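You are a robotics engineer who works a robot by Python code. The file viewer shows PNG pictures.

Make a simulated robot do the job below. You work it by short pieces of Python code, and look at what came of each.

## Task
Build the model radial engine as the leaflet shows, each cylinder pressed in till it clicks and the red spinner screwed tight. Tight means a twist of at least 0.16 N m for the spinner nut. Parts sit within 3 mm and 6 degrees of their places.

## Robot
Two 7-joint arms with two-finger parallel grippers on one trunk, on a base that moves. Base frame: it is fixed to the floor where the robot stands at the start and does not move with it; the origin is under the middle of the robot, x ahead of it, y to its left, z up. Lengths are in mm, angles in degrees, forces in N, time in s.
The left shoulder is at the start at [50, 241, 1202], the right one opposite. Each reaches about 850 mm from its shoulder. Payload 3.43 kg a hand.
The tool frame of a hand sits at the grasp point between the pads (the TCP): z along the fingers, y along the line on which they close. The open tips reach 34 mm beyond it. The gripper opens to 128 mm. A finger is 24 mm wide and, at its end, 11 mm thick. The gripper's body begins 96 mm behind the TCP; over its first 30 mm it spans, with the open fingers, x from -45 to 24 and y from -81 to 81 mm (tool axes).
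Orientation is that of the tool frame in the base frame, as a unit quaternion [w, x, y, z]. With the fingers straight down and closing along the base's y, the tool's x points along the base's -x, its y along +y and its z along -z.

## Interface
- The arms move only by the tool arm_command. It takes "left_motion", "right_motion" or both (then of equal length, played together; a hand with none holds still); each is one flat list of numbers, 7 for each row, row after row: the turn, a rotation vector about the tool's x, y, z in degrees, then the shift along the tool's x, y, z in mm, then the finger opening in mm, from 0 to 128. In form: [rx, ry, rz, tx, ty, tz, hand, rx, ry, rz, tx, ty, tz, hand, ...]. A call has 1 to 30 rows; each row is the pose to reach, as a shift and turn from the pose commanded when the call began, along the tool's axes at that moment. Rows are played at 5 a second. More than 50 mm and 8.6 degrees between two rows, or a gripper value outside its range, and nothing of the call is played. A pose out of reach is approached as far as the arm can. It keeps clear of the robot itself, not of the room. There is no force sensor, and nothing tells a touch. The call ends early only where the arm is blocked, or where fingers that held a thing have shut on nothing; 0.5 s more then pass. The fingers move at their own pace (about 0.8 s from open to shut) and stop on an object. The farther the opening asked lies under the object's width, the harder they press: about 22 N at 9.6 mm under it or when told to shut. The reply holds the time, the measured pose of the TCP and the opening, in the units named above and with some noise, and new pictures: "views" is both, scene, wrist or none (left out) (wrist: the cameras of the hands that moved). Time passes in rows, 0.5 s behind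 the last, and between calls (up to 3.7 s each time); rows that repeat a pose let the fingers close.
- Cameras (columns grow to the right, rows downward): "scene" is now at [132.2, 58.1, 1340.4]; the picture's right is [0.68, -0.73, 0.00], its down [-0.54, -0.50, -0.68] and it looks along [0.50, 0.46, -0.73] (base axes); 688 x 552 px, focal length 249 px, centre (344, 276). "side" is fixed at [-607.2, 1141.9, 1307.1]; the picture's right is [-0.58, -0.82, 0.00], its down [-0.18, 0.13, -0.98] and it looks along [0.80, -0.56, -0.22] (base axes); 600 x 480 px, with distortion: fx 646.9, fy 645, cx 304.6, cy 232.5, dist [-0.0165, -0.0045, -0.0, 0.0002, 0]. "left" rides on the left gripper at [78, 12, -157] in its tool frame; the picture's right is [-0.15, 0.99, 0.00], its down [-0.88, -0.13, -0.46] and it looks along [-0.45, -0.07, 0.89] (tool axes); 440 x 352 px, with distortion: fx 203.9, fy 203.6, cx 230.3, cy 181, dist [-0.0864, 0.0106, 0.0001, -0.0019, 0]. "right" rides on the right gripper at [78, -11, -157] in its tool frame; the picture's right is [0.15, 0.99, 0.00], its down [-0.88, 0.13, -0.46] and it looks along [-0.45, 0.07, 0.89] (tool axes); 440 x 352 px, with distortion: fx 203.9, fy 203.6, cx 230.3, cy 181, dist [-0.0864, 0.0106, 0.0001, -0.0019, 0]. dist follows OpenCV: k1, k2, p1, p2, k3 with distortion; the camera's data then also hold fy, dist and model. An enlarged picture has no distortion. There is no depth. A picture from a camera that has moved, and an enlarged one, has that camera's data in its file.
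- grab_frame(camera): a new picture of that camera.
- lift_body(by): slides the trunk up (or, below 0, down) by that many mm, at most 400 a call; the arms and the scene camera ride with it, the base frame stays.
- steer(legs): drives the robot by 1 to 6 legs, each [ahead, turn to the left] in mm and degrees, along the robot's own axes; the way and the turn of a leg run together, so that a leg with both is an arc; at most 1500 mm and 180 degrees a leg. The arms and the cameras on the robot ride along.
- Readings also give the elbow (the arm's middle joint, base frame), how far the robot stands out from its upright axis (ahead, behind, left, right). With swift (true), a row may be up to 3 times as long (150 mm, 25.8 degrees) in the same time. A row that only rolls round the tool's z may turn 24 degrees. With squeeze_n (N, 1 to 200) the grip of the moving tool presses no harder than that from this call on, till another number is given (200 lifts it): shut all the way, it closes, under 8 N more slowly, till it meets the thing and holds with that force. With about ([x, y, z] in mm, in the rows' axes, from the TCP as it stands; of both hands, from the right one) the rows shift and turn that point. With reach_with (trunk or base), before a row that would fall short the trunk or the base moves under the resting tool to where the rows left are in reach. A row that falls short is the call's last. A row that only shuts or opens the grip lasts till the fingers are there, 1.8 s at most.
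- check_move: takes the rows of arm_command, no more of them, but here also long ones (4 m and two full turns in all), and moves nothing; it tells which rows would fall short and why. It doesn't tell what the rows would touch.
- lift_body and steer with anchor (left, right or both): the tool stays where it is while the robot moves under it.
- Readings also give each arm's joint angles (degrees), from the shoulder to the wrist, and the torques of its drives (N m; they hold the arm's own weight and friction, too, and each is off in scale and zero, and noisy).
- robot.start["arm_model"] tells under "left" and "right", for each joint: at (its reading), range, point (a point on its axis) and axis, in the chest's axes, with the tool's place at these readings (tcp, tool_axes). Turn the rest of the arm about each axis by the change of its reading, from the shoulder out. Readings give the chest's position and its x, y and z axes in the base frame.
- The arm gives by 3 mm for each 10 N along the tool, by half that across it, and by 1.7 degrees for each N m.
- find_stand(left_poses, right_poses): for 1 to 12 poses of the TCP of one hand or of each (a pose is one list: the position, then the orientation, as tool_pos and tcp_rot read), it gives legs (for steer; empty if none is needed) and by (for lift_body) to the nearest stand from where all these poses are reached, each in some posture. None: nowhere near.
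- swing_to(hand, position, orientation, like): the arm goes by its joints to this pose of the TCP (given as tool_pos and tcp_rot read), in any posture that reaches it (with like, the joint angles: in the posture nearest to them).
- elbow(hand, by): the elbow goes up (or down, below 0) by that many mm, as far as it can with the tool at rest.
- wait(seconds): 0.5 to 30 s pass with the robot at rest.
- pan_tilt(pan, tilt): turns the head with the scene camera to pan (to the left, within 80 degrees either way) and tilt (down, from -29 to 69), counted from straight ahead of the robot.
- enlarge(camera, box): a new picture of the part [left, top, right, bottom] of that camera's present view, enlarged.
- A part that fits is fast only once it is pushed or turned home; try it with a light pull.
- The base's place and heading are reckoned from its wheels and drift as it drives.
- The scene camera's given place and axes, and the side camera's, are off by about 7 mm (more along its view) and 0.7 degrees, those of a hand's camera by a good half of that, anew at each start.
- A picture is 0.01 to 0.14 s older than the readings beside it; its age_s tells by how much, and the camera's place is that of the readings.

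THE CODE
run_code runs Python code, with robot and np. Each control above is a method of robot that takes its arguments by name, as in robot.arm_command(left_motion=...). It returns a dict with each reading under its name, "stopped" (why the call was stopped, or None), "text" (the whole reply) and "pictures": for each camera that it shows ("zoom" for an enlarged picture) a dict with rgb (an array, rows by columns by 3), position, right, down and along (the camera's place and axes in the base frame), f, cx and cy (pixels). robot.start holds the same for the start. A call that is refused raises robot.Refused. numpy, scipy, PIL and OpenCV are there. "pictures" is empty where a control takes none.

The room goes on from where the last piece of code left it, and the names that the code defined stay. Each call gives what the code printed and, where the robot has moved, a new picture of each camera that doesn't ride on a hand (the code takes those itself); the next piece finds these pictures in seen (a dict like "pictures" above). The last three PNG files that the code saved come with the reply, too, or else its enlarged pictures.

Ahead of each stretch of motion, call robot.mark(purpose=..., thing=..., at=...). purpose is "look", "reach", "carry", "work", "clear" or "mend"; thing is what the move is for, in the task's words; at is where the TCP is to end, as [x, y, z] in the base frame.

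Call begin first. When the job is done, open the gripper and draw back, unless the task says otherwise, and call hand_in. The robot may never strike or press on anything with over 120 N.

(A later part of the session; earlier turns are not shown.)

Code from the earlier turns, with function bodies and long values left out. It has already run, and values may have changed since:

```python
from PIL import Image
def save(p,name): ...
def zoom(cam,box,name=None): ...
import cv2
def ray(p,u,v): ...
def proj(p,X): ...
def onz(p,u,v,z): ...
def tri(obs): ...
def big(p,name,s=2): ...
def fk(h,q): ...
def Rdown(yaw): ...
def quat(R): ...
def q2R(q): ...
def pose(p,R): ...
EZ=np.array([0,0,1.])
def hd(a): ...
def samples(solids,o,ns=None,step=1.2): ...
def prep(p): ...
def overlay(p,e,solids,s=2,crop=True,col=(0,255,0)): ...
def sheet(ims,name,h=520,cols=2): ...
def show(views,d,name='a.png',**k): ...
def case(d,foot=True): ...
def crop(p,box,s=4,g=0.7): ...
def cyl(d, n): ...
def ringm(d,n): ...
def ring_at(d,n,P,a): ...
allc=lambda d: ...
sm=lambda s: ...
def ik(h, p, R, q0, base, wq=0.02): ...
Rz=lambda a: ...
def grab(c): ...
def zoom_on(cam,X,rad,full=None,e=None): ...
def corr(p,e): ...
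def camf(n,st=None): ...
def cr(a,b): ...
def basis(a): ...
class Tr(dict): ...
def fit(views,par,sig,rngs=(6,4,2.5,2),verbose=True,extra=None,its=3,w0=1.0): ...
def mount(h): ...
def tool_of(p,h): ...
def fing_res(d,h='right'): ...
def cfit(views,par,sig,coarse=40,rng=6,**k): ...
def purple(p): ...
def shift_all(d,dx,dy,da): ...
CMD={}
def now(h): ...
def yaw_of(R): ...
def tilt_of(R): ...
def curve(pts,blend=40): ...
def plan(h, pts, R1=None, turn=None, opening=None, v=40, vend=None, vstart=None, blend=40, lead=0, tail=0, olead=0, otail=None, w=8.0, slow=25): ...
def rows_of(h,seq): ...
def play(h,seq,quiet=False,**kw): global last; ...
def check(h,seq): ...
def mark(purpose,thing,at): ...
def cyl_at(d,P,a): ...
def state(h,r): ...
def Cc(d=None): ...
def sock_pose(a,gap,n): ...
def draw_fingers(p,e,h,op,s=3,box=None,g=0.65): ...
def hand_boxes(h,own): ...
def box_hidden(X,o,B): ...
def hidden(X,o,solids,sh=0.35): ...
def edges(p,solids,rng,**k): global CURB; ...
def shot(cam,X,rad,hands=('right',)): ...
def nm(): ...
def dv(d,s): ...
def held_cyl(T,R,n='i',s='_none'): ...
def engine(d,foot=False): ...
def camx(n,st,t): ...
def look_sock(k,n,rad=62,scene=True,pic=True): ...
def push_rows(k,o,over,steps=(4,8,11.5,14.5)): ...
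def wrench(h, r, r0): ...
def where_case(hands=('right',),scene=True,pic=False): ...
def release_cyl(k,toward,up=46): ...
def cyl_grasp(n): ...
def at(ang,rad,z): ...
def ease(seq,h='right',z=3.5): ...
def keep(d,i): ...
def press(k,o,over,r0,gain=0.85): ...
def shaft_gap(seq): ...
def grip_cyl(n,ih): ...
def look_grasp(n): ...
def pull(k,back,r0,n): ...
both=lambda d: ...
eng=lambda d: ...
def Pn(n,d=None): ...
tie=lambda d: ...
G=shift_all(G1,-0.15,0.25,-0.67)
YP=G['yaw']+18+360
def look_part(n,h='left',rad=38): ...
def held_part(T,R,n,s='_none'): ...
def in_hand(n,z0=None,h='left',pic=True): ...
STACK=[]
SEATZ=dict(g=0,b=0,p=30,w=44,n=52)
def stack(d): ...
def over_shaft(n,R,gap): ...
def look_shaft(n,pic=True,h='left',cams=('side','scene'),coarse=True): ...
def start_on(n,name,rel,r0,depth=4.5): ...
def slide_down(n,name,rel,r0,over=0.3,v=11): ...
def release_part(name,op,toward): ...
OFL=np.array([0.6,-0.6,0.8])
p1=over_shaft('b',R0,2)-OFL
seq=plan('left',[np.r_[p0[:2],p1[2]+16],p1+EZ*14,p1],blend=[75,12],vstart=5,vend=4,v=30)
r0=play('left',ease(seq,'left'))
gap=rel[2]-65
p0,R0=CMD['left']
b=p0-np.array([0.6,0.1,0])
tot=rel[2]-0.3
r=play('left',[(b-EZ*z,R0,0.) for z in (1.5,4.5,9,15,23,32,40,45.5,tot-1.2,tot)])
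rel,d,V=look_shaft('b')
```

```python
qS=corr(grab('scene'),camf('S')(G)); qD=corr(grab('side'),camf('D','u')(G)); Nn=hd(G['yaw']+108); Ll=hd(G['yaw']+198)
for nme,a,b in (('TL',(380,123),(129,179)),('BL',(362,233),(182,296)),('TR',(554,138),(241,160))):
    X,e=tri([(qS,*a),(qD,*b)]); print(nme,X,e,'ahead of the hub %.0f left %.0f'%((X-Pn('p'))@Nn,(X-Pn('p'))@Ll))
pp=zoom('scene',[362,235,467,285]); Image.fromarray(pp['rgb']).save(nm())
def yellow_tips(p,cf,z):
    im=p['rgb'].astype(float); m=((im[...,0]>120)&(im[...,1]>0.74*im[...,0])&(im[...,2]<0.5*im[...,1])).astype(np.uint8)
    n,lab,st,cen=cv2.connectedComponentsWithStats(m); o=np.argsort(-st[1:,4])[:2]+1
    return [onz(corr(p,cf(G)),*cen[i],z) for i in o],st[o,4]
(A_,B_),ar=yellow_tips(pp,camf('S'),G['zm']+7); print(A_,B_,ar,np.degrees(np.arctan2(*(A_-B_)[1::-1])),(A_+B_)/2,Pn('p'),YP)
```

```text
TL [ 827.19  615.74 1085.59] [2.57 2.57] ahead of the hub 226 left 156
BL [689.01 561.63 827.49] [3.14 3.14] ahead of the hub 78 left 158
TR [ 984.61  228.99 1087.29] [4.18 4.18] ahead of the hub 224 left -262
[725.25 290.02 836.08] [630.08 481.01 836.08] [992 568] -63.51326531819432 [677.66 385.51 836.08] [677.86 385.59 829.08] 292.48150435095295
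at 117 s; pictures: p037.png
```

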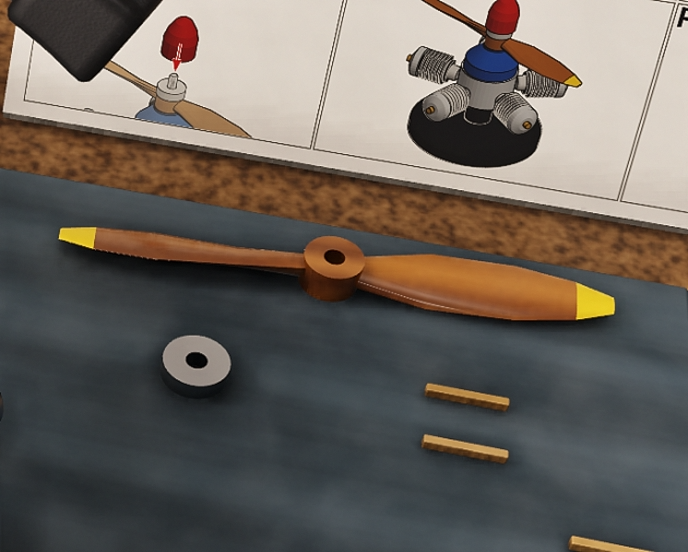

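```python
STACK[:]=['b']
release_part('blue nose case',72.,hd(-16)*4)
g=Pn('p')+EZ*35.6; Rg=Rdown(296.5); p0=CMD['left'][0]
seq=plan('left',[p0+hd(-16)*70+EZ*4,g+EZ*95,g+[-0.3,0.3,0]],Rg,opening=48,olead=50,otail=60,tail=40,blend=[30,55],vstart=14,vend=4,v=34)
check('left',seq)
mark('reach','propeller',g); r=play('left',seq)
ih=look_part('p')
```

```text
13 rows: every row is in reach
left t=122.1 at [676.96 387.01 864.26] yaw -63.63 | off [-0.6   1.12 -0.42] (read [ 0.84  1.91 -0.98]) turn [-0.14 -0.13 -0.13] | open 49.8 | q [  75   18  -77   42 -106   85  -38] | tq [16.62  1.03  4.92  1.25 -0.04 -0.09  0.05] | chest [  40.3  199.4 1205.7]
coarse shifts [(2, 4)]
median px [(137, 0.14)]
tx=0.58(0.05), ty=-0.31(0.13), tz=-0.34(0.35)
foot of the part in the tool frame [ 1.03  0.24 34.85]
at 122 s; pictures: scene, side, p038.png
```

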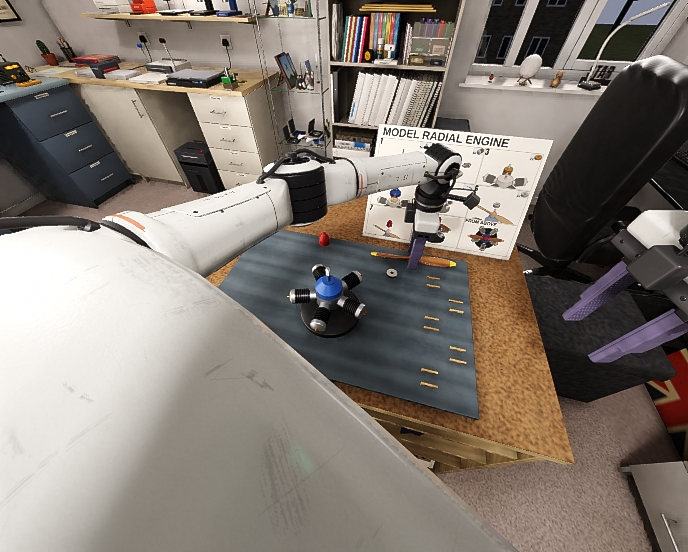

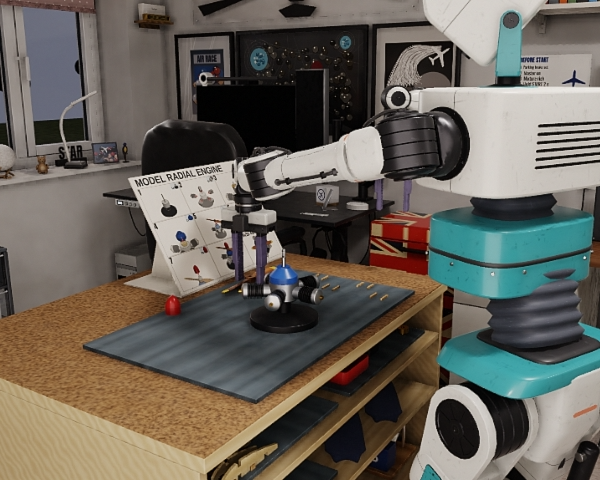

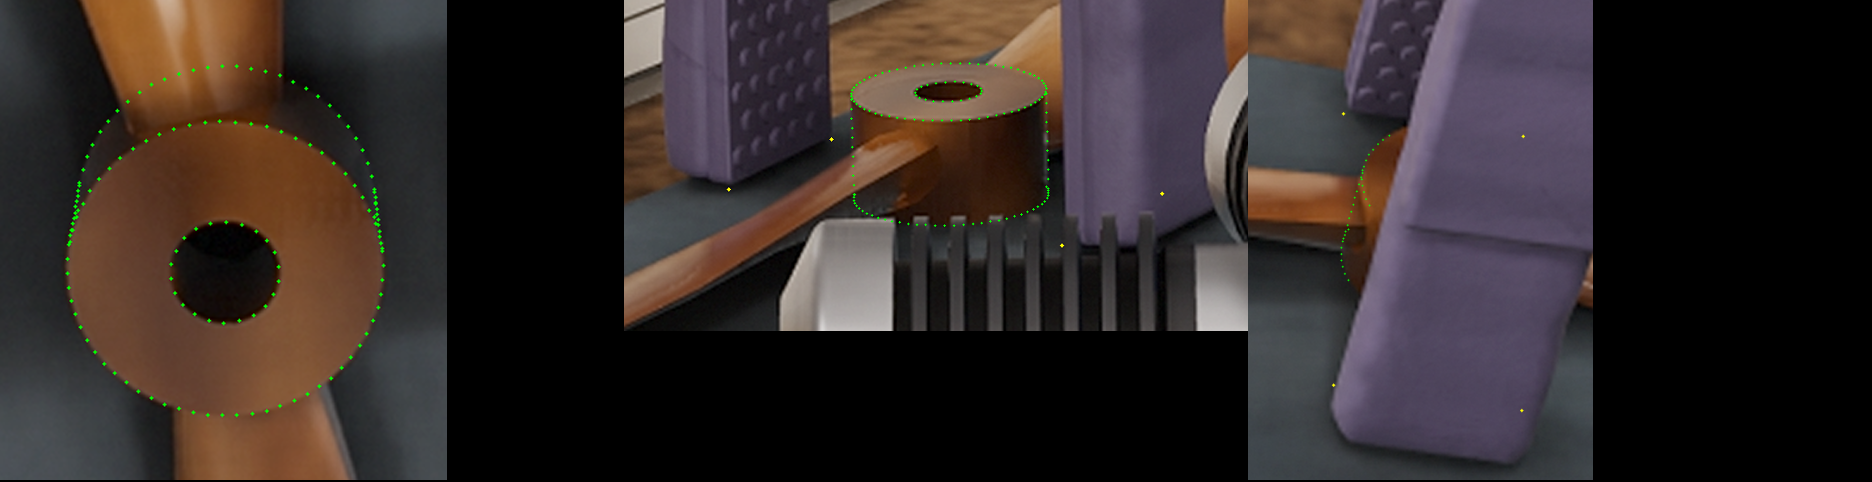

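```python
p0,R0=CMD['left']; mark('reach','propeller',p0)
r=play('left',[(p0,R0,0.)]); assert 22<r['left_opening']<25.5
in_hand('p',35.5,pic=False)
OFL=np.array([0.2,-0.6,0.4]); R1=Rdown(YP)
p1=over_shaft('p',R1,4)-OFL
seq=plan('left',[p0+EZ*85,p1+EZ*16+hd(-16)*90,p1+EZ*12,p1],R1,blend=[55,45,12],lead=30,tail=60,vstart=5,vend=3,v=30)
mark('carry','propeller',Cc()+EZ*66)
r0=play('left',ease(seq,'left'))
rel,d,V=look_shaft('p')
```

```text
left t=123.0 at [676.75 386.45 864.39] yaw -63.65 | off [-0.81  0.56 -0.29] (read [-0.96  0.81 -0.28]) turn [-0.17 -0.23 -0.15] | open 23.9 | q [  75   19  -77   42 -106   85  -38] | tq [16.84  1.    4.95  1.37 -0.04 -0.02  0.1 ] | chest [  40.3  199.5 1205.7]
coarse shifts [(0, -2)]
median px [(104, 0.19)]
jpx=0.77(0.17), jpy=0.06(0.07), jpz=34.56(0.39), jpa=0.19(0.24), jpp=-0.13(0.23)
left t=126.6 at [ 413.62  463.13 1015.92] yaw -67.49 | off [ 0.2  -0.01 -0.83] (read [ 0.47 -0.64 -0.04]) turn [-0.01  0.1   0.03] | open 23.9 | q [ 82  68 -70 126 -85 102  -6] | tq [ 8.14  0.56  6.23 -0.96 -0.03 -0.06  0.04] | chest [  40.4  199.6 1200.7]
coarse shifts [(0, 2)]
median px [(791, 0.47), (1080, 0.48), (860, 0.37), (939, 0.59)]
tx=0.22(0.02), ty=-1.04(0.03), tz=1.03(0.09), jpx=0.60(0.08), jpy=0.06(0.07), jpz=35.05(0.10), jpa=0.53(0.26), jpp=-0.11(0.27)
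foot of the part: 0.10 -0.30 off the axis, 3.30 above the shaft top, 38.30 above its seat | tilt [ 0.41 -0.44]
at 127 s; pictures: scene, side, p039.png
```

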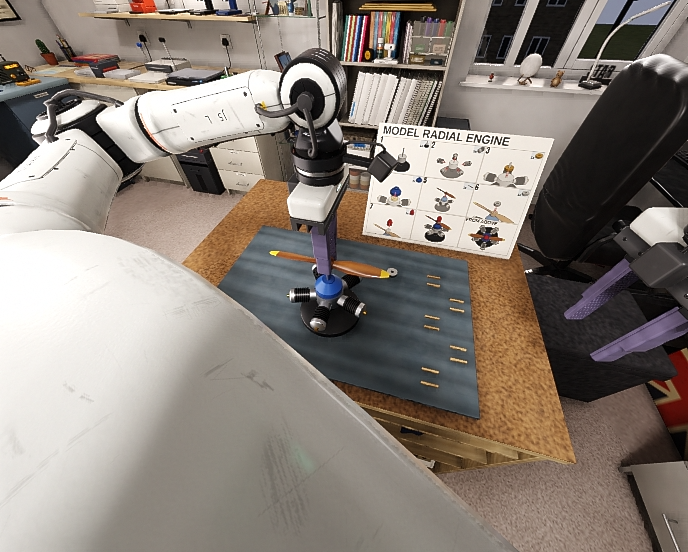

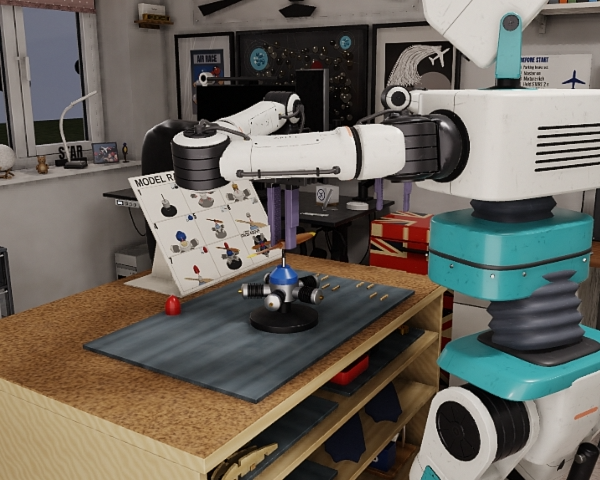

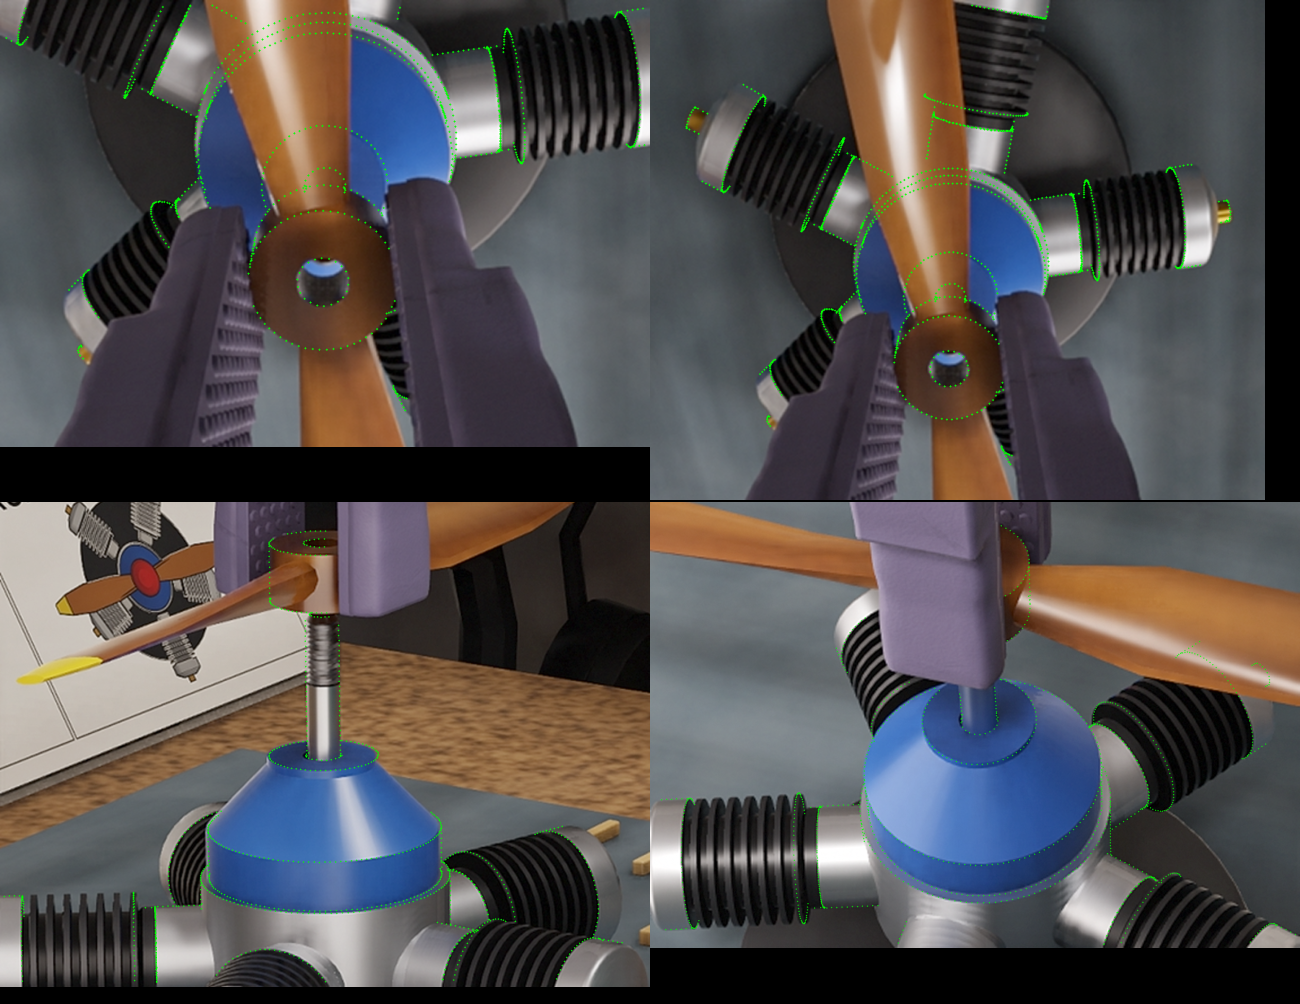

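```python
keep(d,'jp')
SOFF={'b':np.array([0.27,0.55,0])}
def stack(d):
    S=engine(d)
    for n in STACK: S=S+ring_at(d,n,Cc(d)+EZ*SEATZ[n]+SOFF.get(n,0),EZ)
    return S
p0,R0=CMD['left']; b=p0-np.array([0.3,-0.1,0]); tot=rel[2]-30+0.1
mark('carry','propeller',b-EZ*tot)
r=play('left',[(b-EZ*z,R0,0.) for z in (2,4,7,13,21,29,34.5,tot-1.2,tot)]); print('force',wrench('left',r,r0))
rel,d,V=look_shaft('p')
def prop_yaw():
    pp=zoom_on('scene',Cc()+EZ*37,135); im=pp['rgb'].astype(float); q=corr(pp,camf('S')(G))
    m=((im[...,0]>110)&(im[...,1]>0.76*im[...,0])&(im[...,2]<0.5*im[...,1])).astype(np.uint8)
    n,lab,st,cen=cv2.connectedComponentsWithStats(m); o=np.argsort(-st[1:,4])[:5]+1
    P=[onz(q,*cen[i],G['z']+37)-Cc() for i in o]; P=[p for p in P if abs(np.hypot(*p[:2])-106.7)<4]
    print('propeller tips',[(round(float(np.hypot(*p[:2])),1),round(float((np.degrees(np.arctan2(p[1],p[0]))-YP+90)%180-90),2)) for p in P]); return pp
pp=prop_yaw()
```

```text
left t=128.5 at [413.43 463.52 978.81] yaw -67.56 | off [0.3  0.28 0.47] (read [ 0.67  0.16 -0.54]) turn [-0.1   0.13 -0.04] | open 23.9 | q [ 77  69 -73 126 -91  97  -7] | tq [ 7.41  1.68  5.99 -0.13 -0.13 -0.09  0.13] | chest [  40.1  199.5 1200.6]
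force [ 0.03  0.08 -1.27]
coarse shifts [(0, 2)]
median px [(719, 0.48), (1114, 0.45), (1031, 0.29), (871, 0.34)]
tx=0.34(0.02), ty=-0.76(0.02), tz=-0.83(0.09), jpx=0.93(0.10), jpy=-0.27(0.07), jpz=34.85(0.13), jpa=0.91(0.46), jpp=0.02(0.31)
foot of the part: 0.43 0.13 off the axis, -35.44 above the shaft top, -0.44 above its seat | tilt [ 0.46 -0.74]
propeller tips [(106.1, 3.69), (108.6, -35.95)]
at 129 s; pictures: scene, side, p040.png
```

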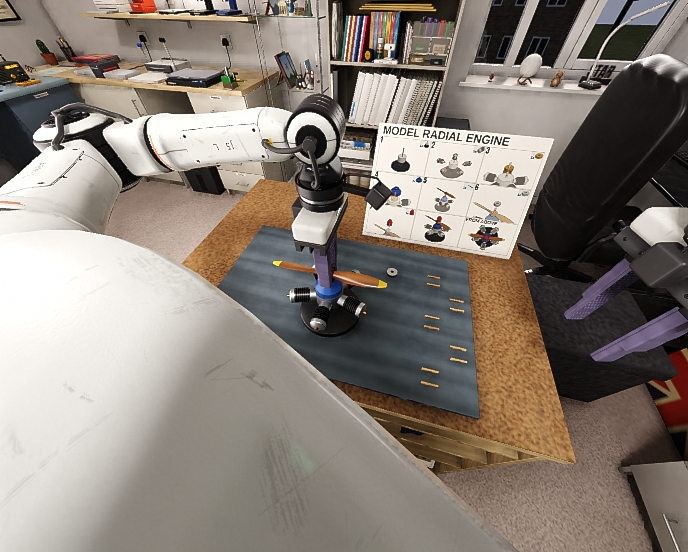

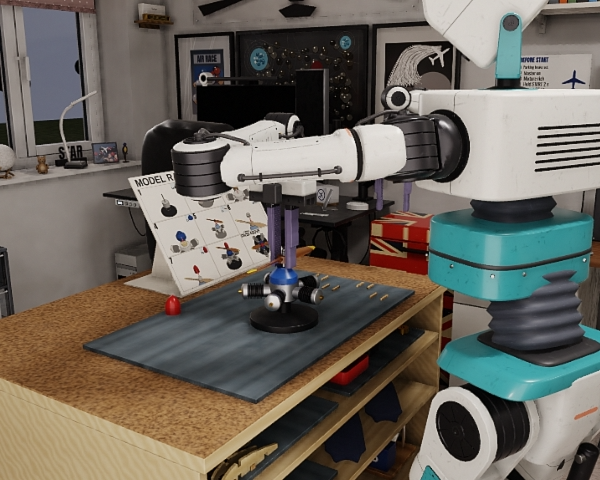

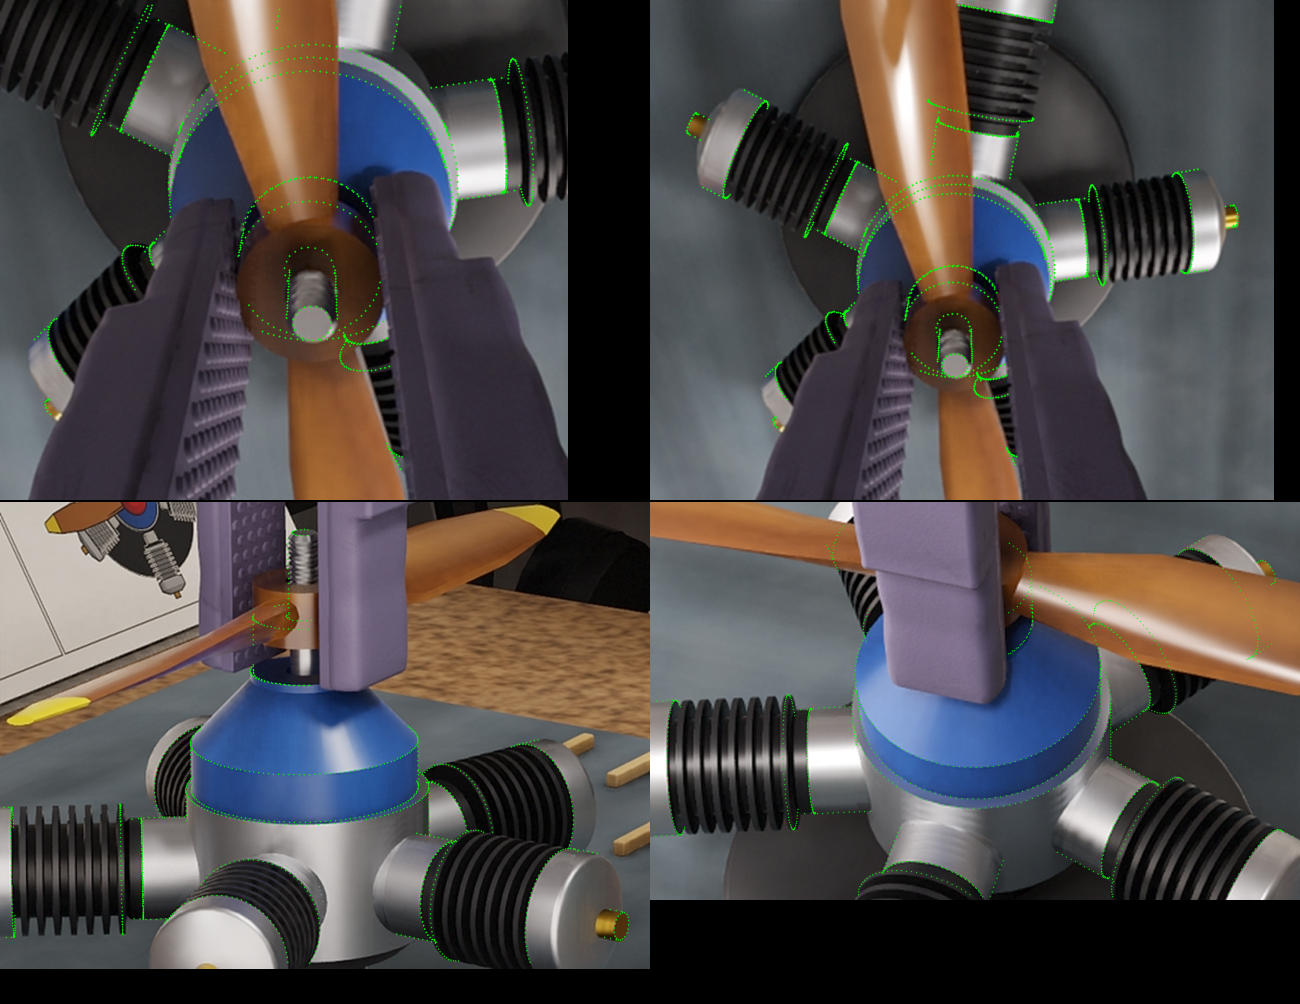

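```python
G.update(jpz=26,jpx=0.6,jpy=0,jpa=0,jpp=0)
rel,d,V=look_shaft('p')
Image.fromarray(crop(zoom_on('side',Cc()+EZ*45,40),[0,0,600,480],2,.65)).save(nm())
pp=zoom_on('scene',Cc()+EZ*45,135); pd=zoom_on('side',Cc()+EZ*45,100); sheet([pp['rgb'],pd['rgb']],nm(),h=552)
```

```text
coarse shifts [(0, 2)]
median px [(756, 0.46), (1140, 0.43), (1043, 0.29), (870, 0.32)]
tx=0.33(0.02), ty=-0.77(0.03), tz=-0.77(0.08), jpx=0.54(0.08), jpy=-0.02(0.06), jpz=25.56(0.10), jpa=0.46(0.30), jpp=-0.02(0.27)
foot of the part: 0.06 0.41 off the axis, -26.10 above the shaft top, 8.90 above its seat | tilt [ 0.32 -0.32]
at 129 s; pictures: p041.png, p042.png, p043.png
```

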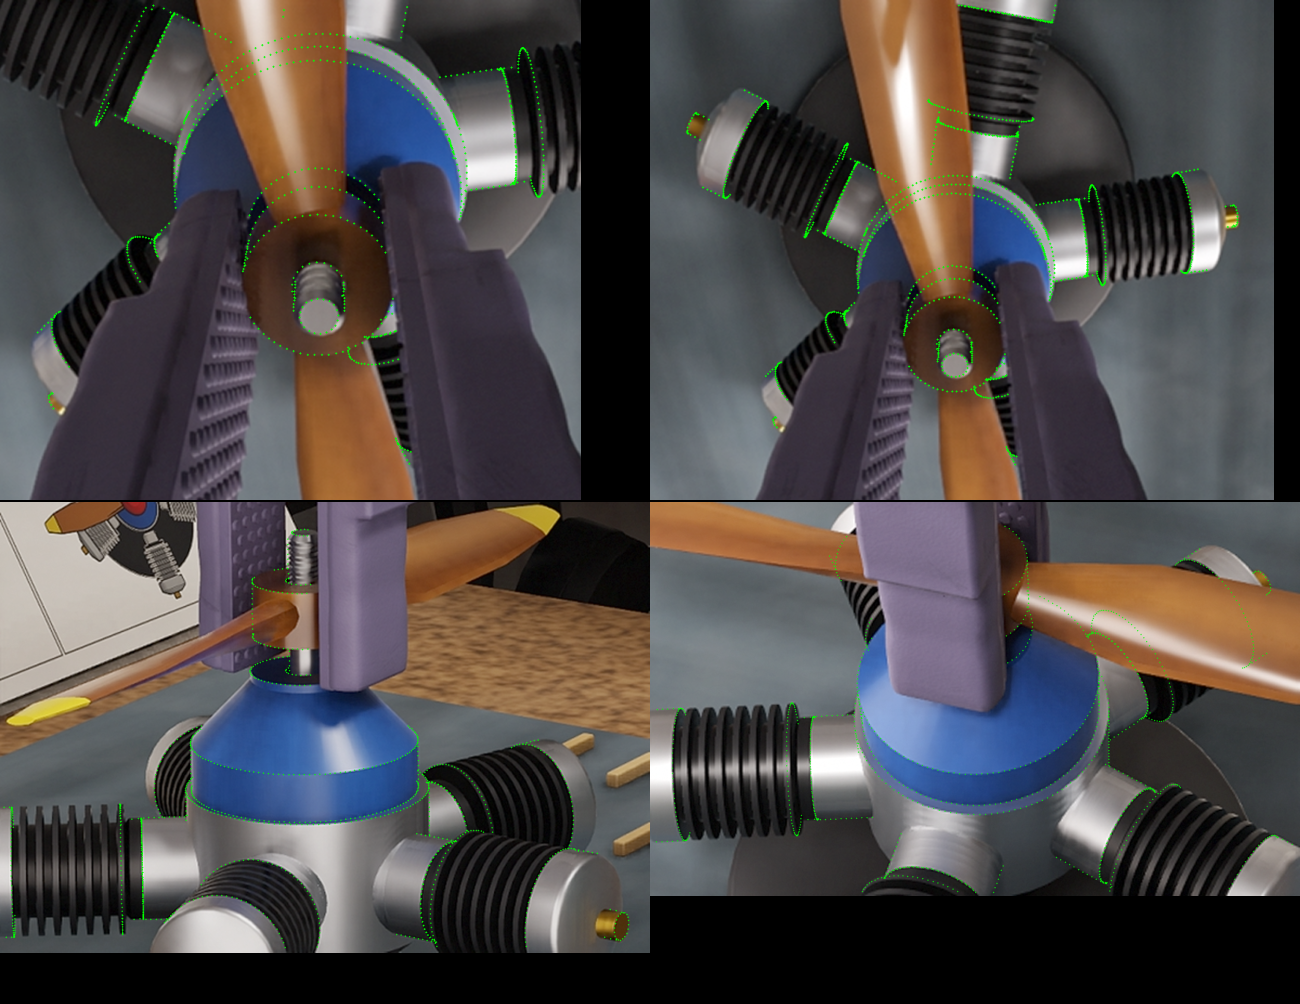

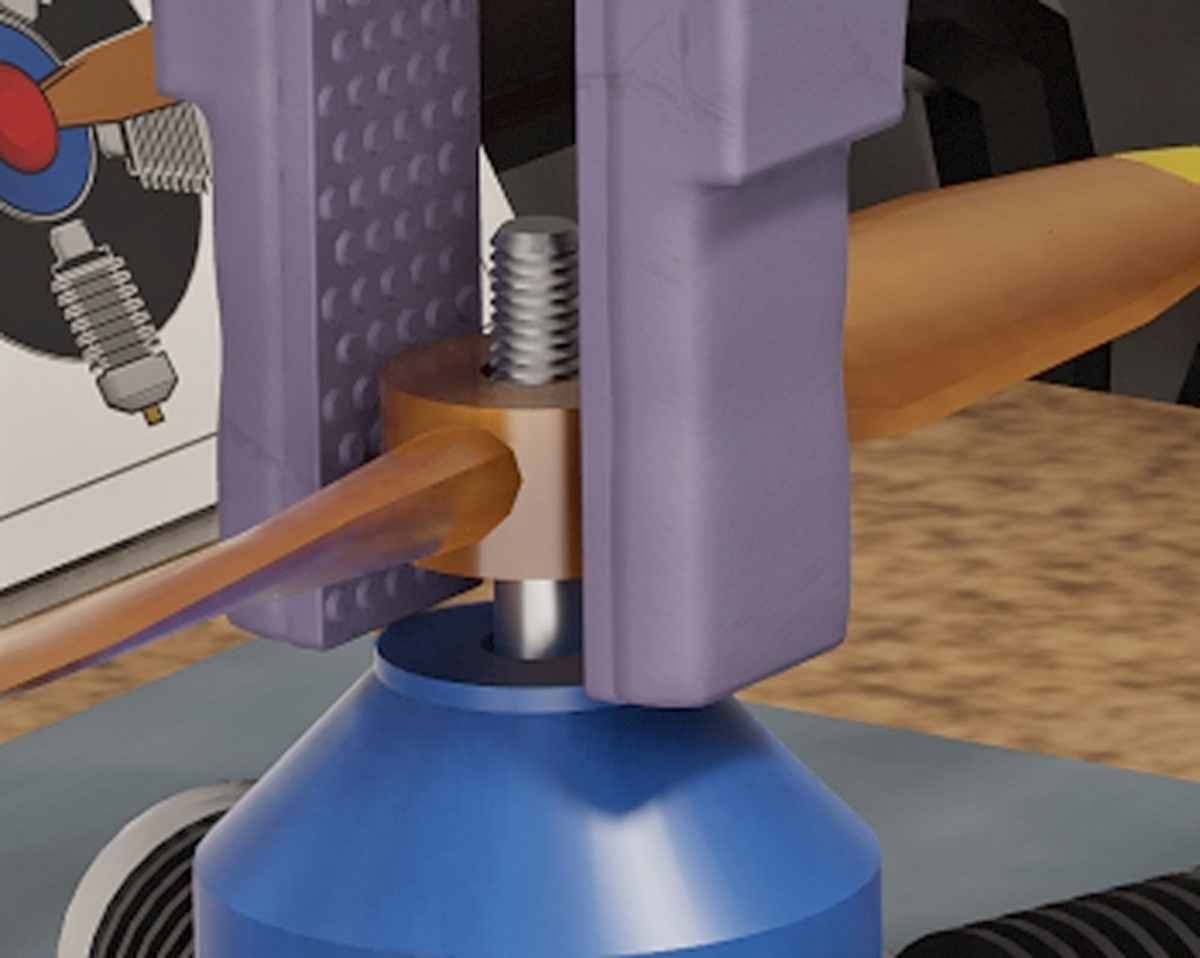

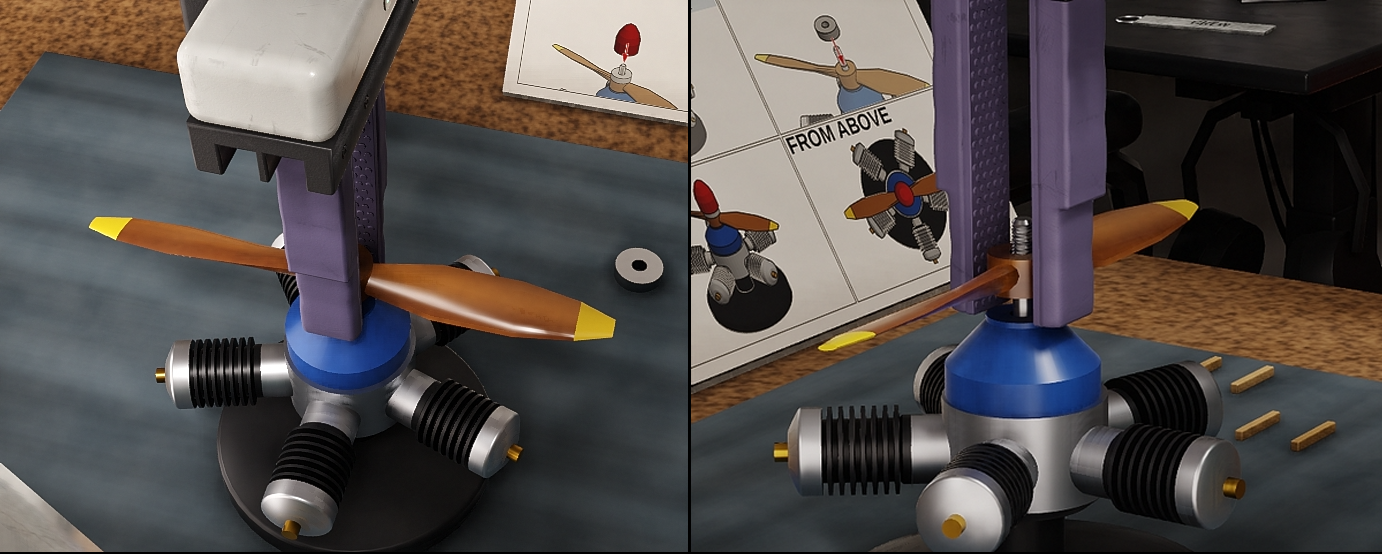

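```python
p0,R0=CMD['left']; mark('clear','propeller',p0)
r=play('left',[(p0,R0,46.)])
def look_stack(pic=True,hands=('left',),top=None):
    n=top or STACK[-1]; G.update({'q'+c:0. for c in 'xyzap'})
    def m(d):
        S=engine(d)
        for s in STACK:
            if s!=n: S=S+ring_at(d,s,Cc(d)+EZ*SEATZ[s]+SOFF.get(s,0),EZ)
        a=np.array([np.radians(d['qa']),np.radians(d['qp']),1]); return S+ring_at(d,n,Cc(d)+EZ*SEATZ[n]+dv(d,'q'),a/np.linalg.norm(a))
    V=[(shot('side',Cc()+EZ*35,62,hands),camx('D','u','_d'),m),(shot('scene',Cc()+EZ*35,72,hands),camx('S',None,'_s'),m)]
    if np.hypot(*(now('left')[0]-Cc())[:2])<40: V.append((shot('left',Cc()+EZ*30,60,hands),camf('L','t'),m))
    sg={'t'+c:(0,1.5) for c in 'xyz'}; sg.update({'_d0':(0,1.),'_d1':(0,1.),'_s0':(0,.7),'_s1':(0,.7),'qx':.5,'qy':.5,'qz':2,'qa':1,'qp':1})
    d=fit(V,G,sg,rngs=(8,5,3,2))
    if pic: show(V,d,nm(),cols=3,h=480)
    return d
STACK.append('p'); d=look_stack(); pp=prop_yaw()
```

```text
left t=129.3 at [413.33 463.62 978.81] yaw -67.56 | off [0.2  0.38 0.47] (read [ 0.57  0.26 -0.64]) turn [-0.1   0.13 -0.04] | open 46.3 | q [ 77  69 -73 126 -91  97  -7] | tq [ 7.87  2.02  6.45 -0.29  0.03  0.02  0.06] | chest [  40.3  199.6 1200.7]
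median px [(837, 0.26), (806, 0.3), (1150, 0.44)]
tx=0.36(0.02), ty=-0.84(0.04), tz=-0.72(0.10), qx=-0.05(0.06), qy=0.25(0.08), qz=-0.09(0.04), qa=0.08(0.23), qp=-0.12(0.26)
propeller tips [(106.1, 0.14), (107.5, 0.01), (108.5, -35.77)]
at 129 s; pictures: scene, side, p044.png
```

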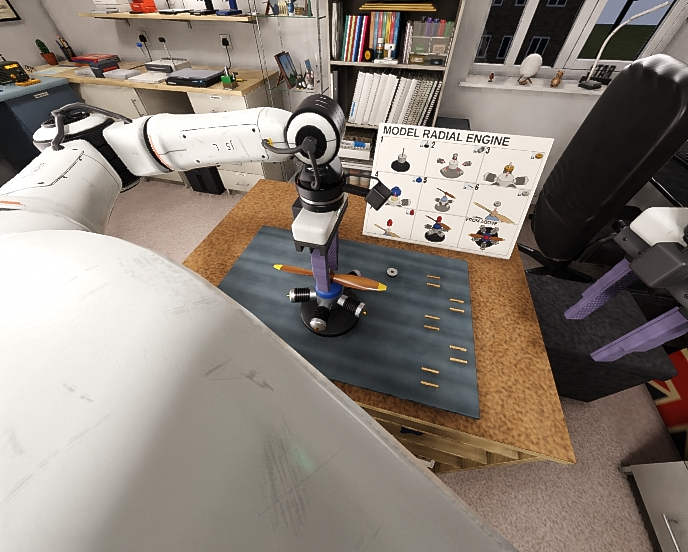

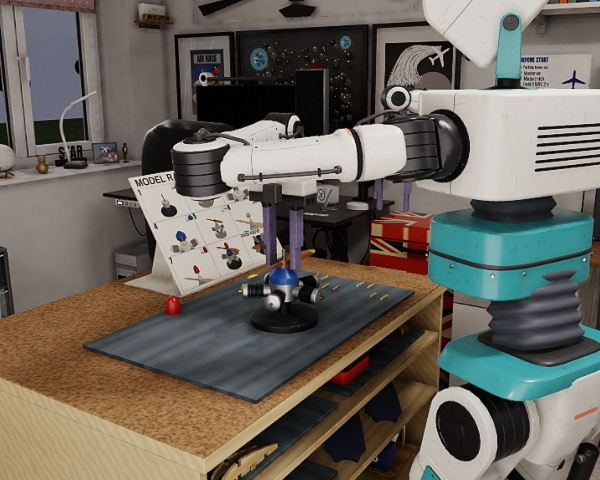

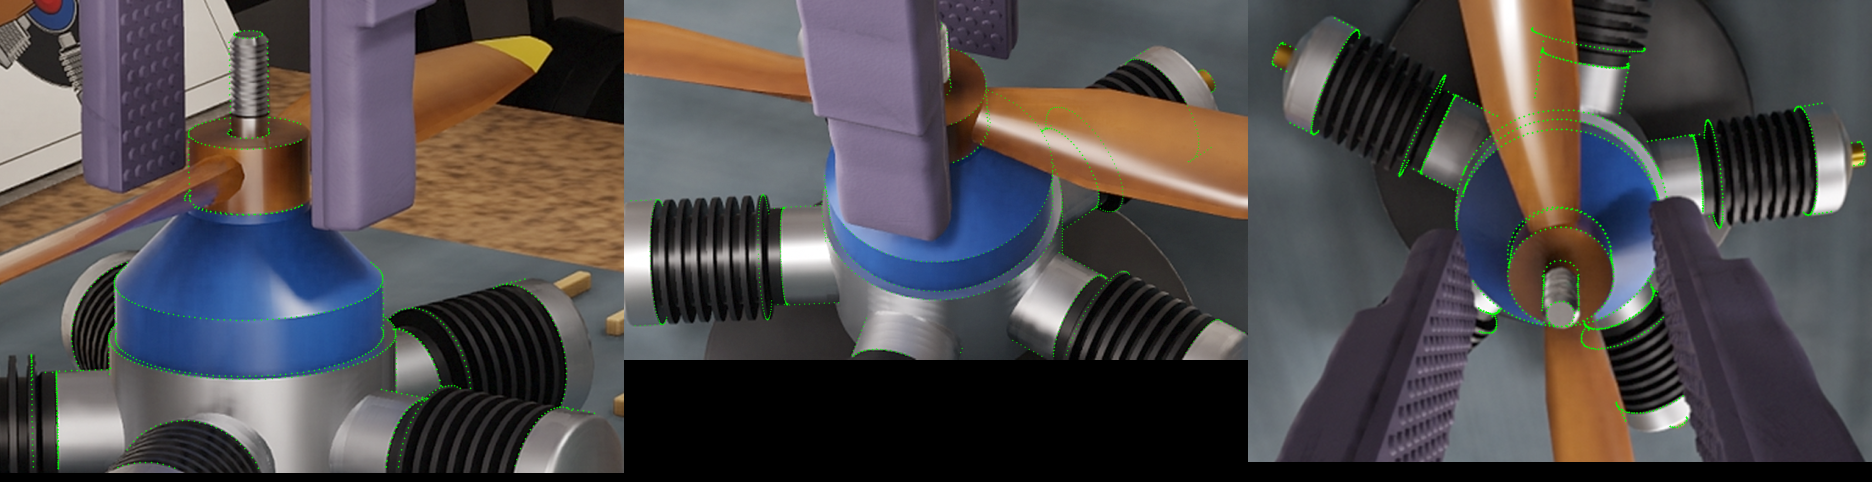

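```python
SOFF['p']=np.array([-0.05,0.25,0])
p0,R0=CMD['left']; e=np.r_[p0[:2],G['z']+111]+hd(-17)*3
mark('clear','propeller',e); play('left',plan('left',[e],v=30,vend=14),quiet=True)
g=Pn('w')+EZ*35.6; Rg=Rdown(326); p0=CMD['left'][0]
seq=plan('left',[p0+hd(-17)*65+EZ*4,g+EZ*105,g+[0,-0.3,0]],Rg,opening=50,olead=50,otail=60,lead=20,tail=40,blend=[30,55],vstart=14,vend=3,v=34)
seq=[(p,R,46.) for p,R,o in seq]
mark('reach','washer',g); r=play('left',seq)
ih=look_part('w')
```

```text
left t=133.0 at [597.75 403.82 865.43] yaw -34.17 | off [-0.24 -0.56  0.75] (read [-0.19 -0.18 -0.18]) turn [ 0.16 -0.12 -0.17] | open 46.3 | q [  72   36  -79   76 -104   86    8] | tq [14.28  1.87  6.87  1.32 -0.09 -0.12  0.12] | chest [  40.3  199.6 1201. ]
coarse shifts [(0, 4)]
median px [(138, 0.11)]
tx=0.29(0.08), ty=-0.17(0.07), tz=-0.49(0.26)
foot of the part in the tool frame [-0.62 -0.7  35.87]
at 133 s; pictures: scene, side, p045.png
```

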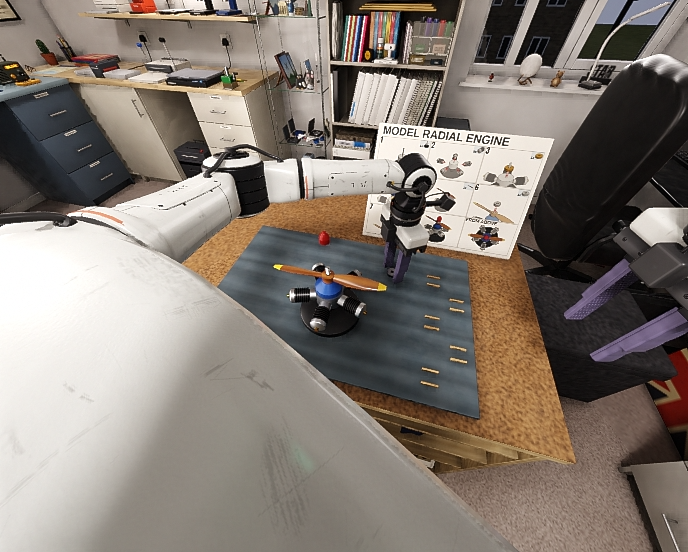

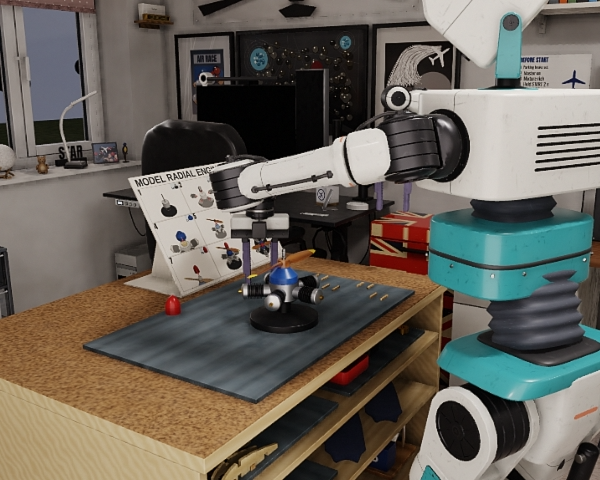

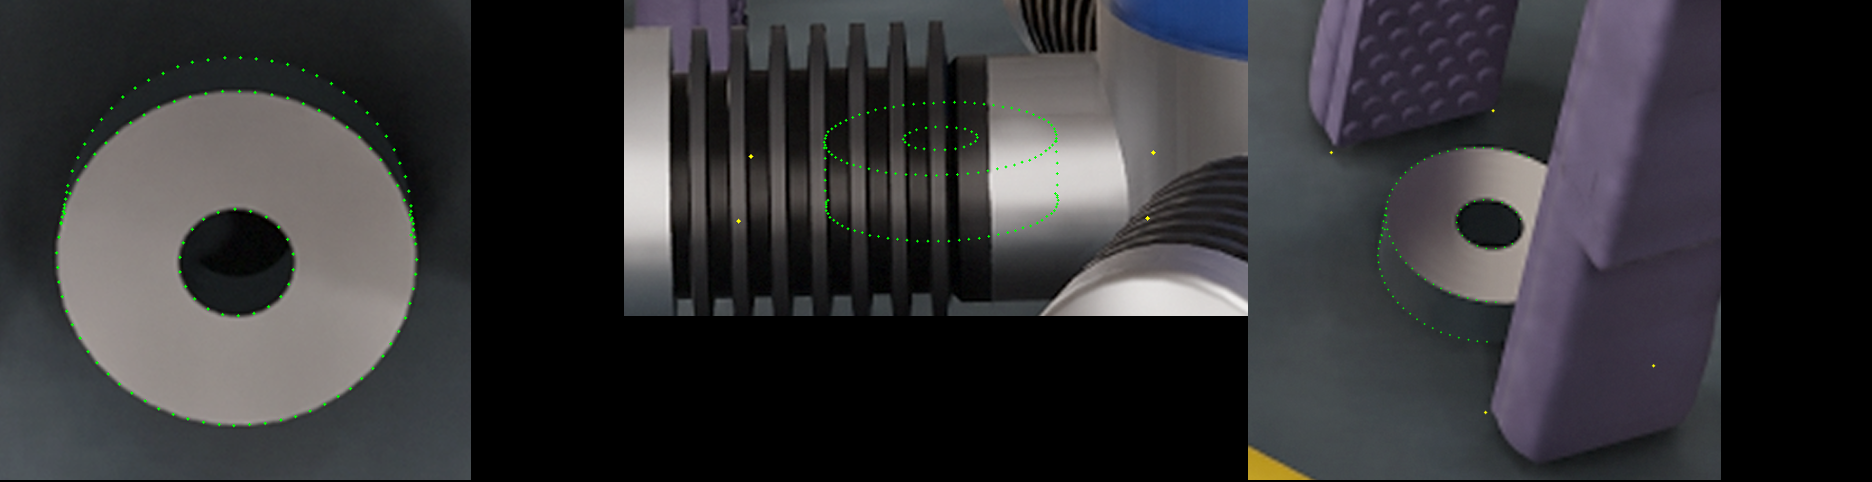

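```python
p0,R0=CMD['left']; p0=p0+R0@np.array([-0.9,-0.6,1.4]); mark('reach','washer',p0)
r=play('left',[(p0,R0,38.),(p0,R0,0.)]); assert 24<r['left_opening']<27.5
in_hand('w',35.2,pic=False)
p1=over_shaft('w',R0,4)-OFL
seq=plan('left',[np.r_[p0[:2],p1[2]+10],p1+EZ*14,p1],blend=[80,12],vstart=5,vend=3,v=30)
mark('carry','washer',Cc()+EZ*80)
r0=play('left',ease(seq,'left'))
rel,d,V=look_shaft('w')
```

```text
left t=133.8 at [596.91 405.13 862.71] yaw -34.15 | off [-0.67 -0.25 -0.57] (read [-0.28  0.32 -0.58]) turn [ 0.25 -0.12 -0.15] | open 25.7 | q [  72   36  -79   76 -104   86    8] | tq [14.36  1.87  6.93  1.03  0.   -0.01  0.09] | chest [  40.3  199.6 1201. ]
coarse shifts [(0, 0)]
median px [(114, 0.15)]
jwx=0.35(0.12), jwy=0.09(0.04), jwz=34.09(0.28), jwa=0.23(0.23), jwp=-0.08(0.24)
left t=137.3 at [ 412.68  462.34 1016.72] yaw -34.17 | off [-0.74 -0.33  0.45] (read [ 0.08 -2.07 -0.67]) turn [-0.08  0.19 -0.17] | open 25.7 | q [ 79  68 -67 126 -86 103  27] | tq [ 7.97  1.78  6.74 -0.53  0.   -0.13  0.14] | chest [  40.3  199.6 1201. ]
coarse shifts [(2, 6)]
median px [(648, 0.39), (1070, 0.35), (991, 0.29), (871, 0.32)]
tx=1.83(0.02), ty=-1.20(0.02), tz=-0.35(0.08), jwx=0.22(0.04), jwy=0.01(0.03), jwz=34.57(0.08), jwa=0.13(0.18), jwp=0.09(0.20)
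foot of the part: 0.72 -0.84 off the axis, 3.22 above the shaft top, 24.22 above its seat | tilt [ 0.25 -0.07]
at 137 s; pictures: scene, side, p046.png
```

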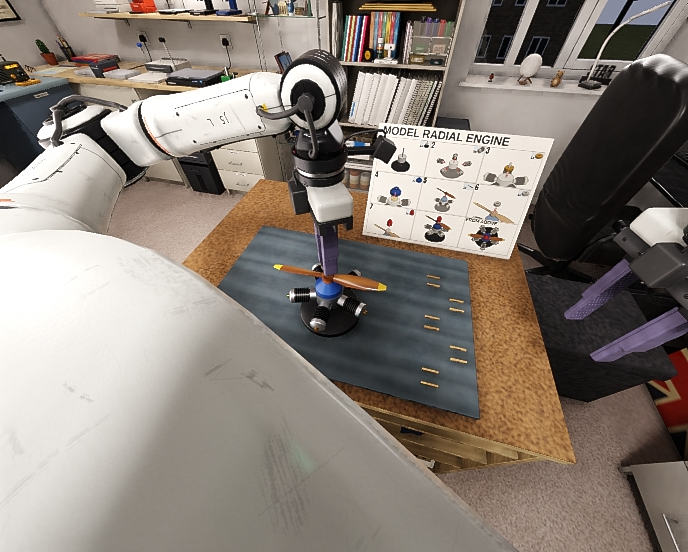

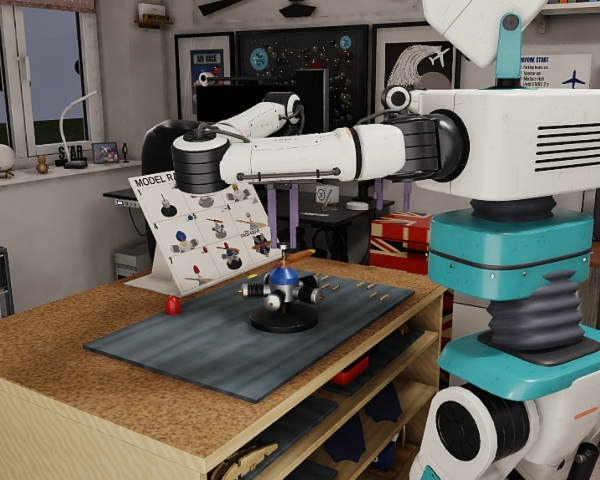

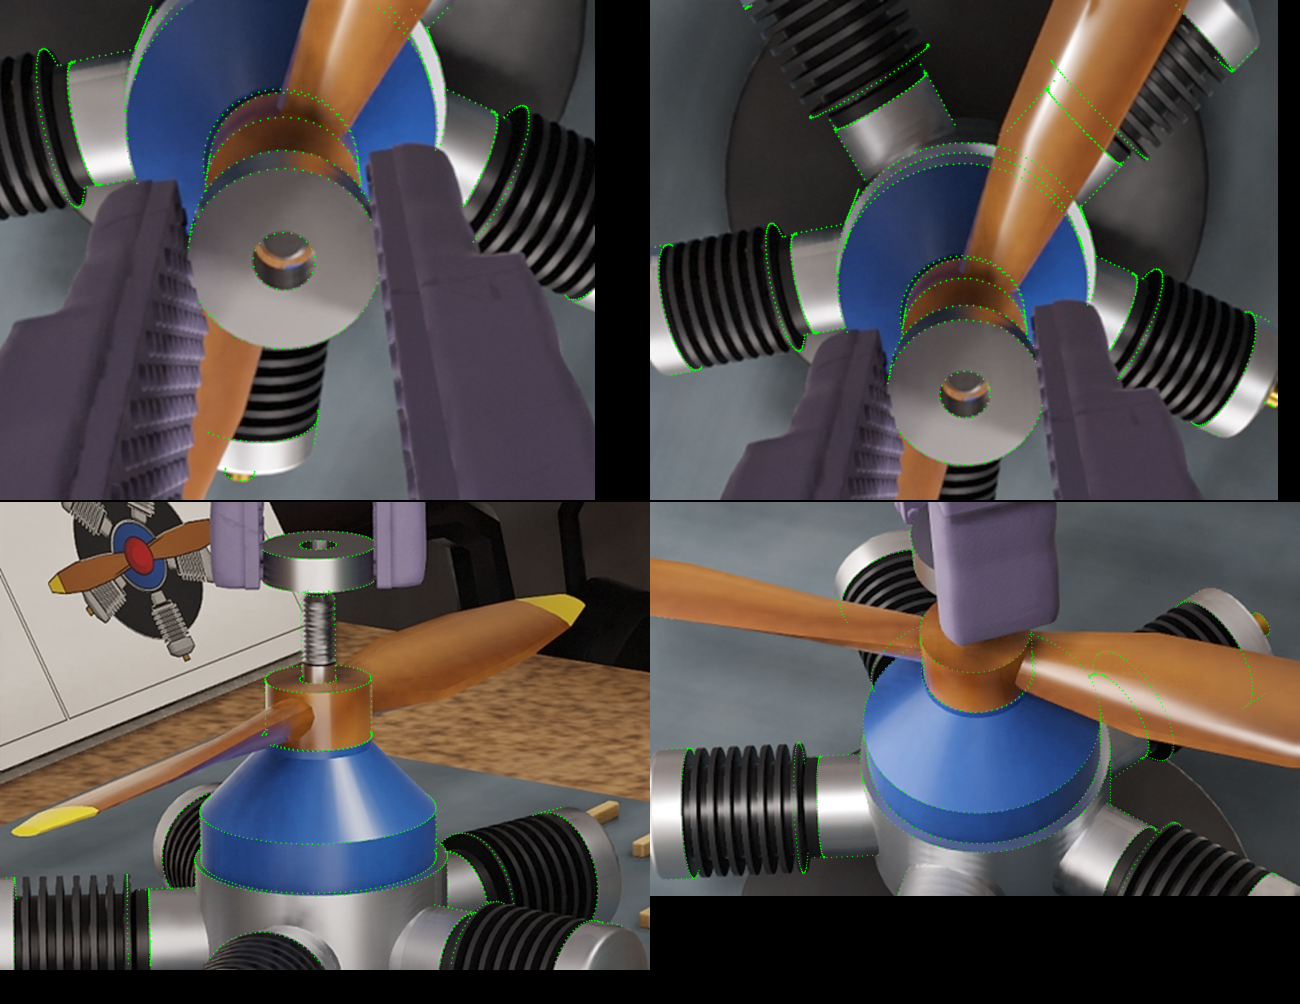

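```python
keep(d,'jw')
start_on('w','washer',rel*[.85,.85,1],r0,depth=4)
rel,d,V=look_shaft('w')
```

```text
left t=138.3 at [ 412.72  462.82 1008.37] yaw -34.16 | off [-0.09 -0.57 -0.69] (read [ 1.39 -0.49 -1.85]) turn [-0.05  0.21 -0.16] | open 25.7 | q [ 78  68 -68 126 -87 102  27] | tq [ 7.94  2.11  6.53 -0.23 -0.07 -0.09  0.07] | chest [  40.3  199.7 1201. ]
force [ 0.04  0.25 -0.59]
coarse shifts [(2, 4)]
median px [(643, 0.36), (1058, 0.36), (1028, 0.27), (869, 0.32)]
tx=1.11(0.02), ty=-0.88(0.02), tz=0.20(0.08), jwx=0.29(0.04), jwy=0.03(0.03), jwz=34.41(0.08), jwa=0.09(0.18), jwp=0.13(0.20)
foot of the part: 0.06 -0.09 off the axis, -4.43 above the shaft top, 16.57 above its seat | tilt [ 0.21 -0.1 ]
at 138 s; pictures: scene, side, p047.png
```

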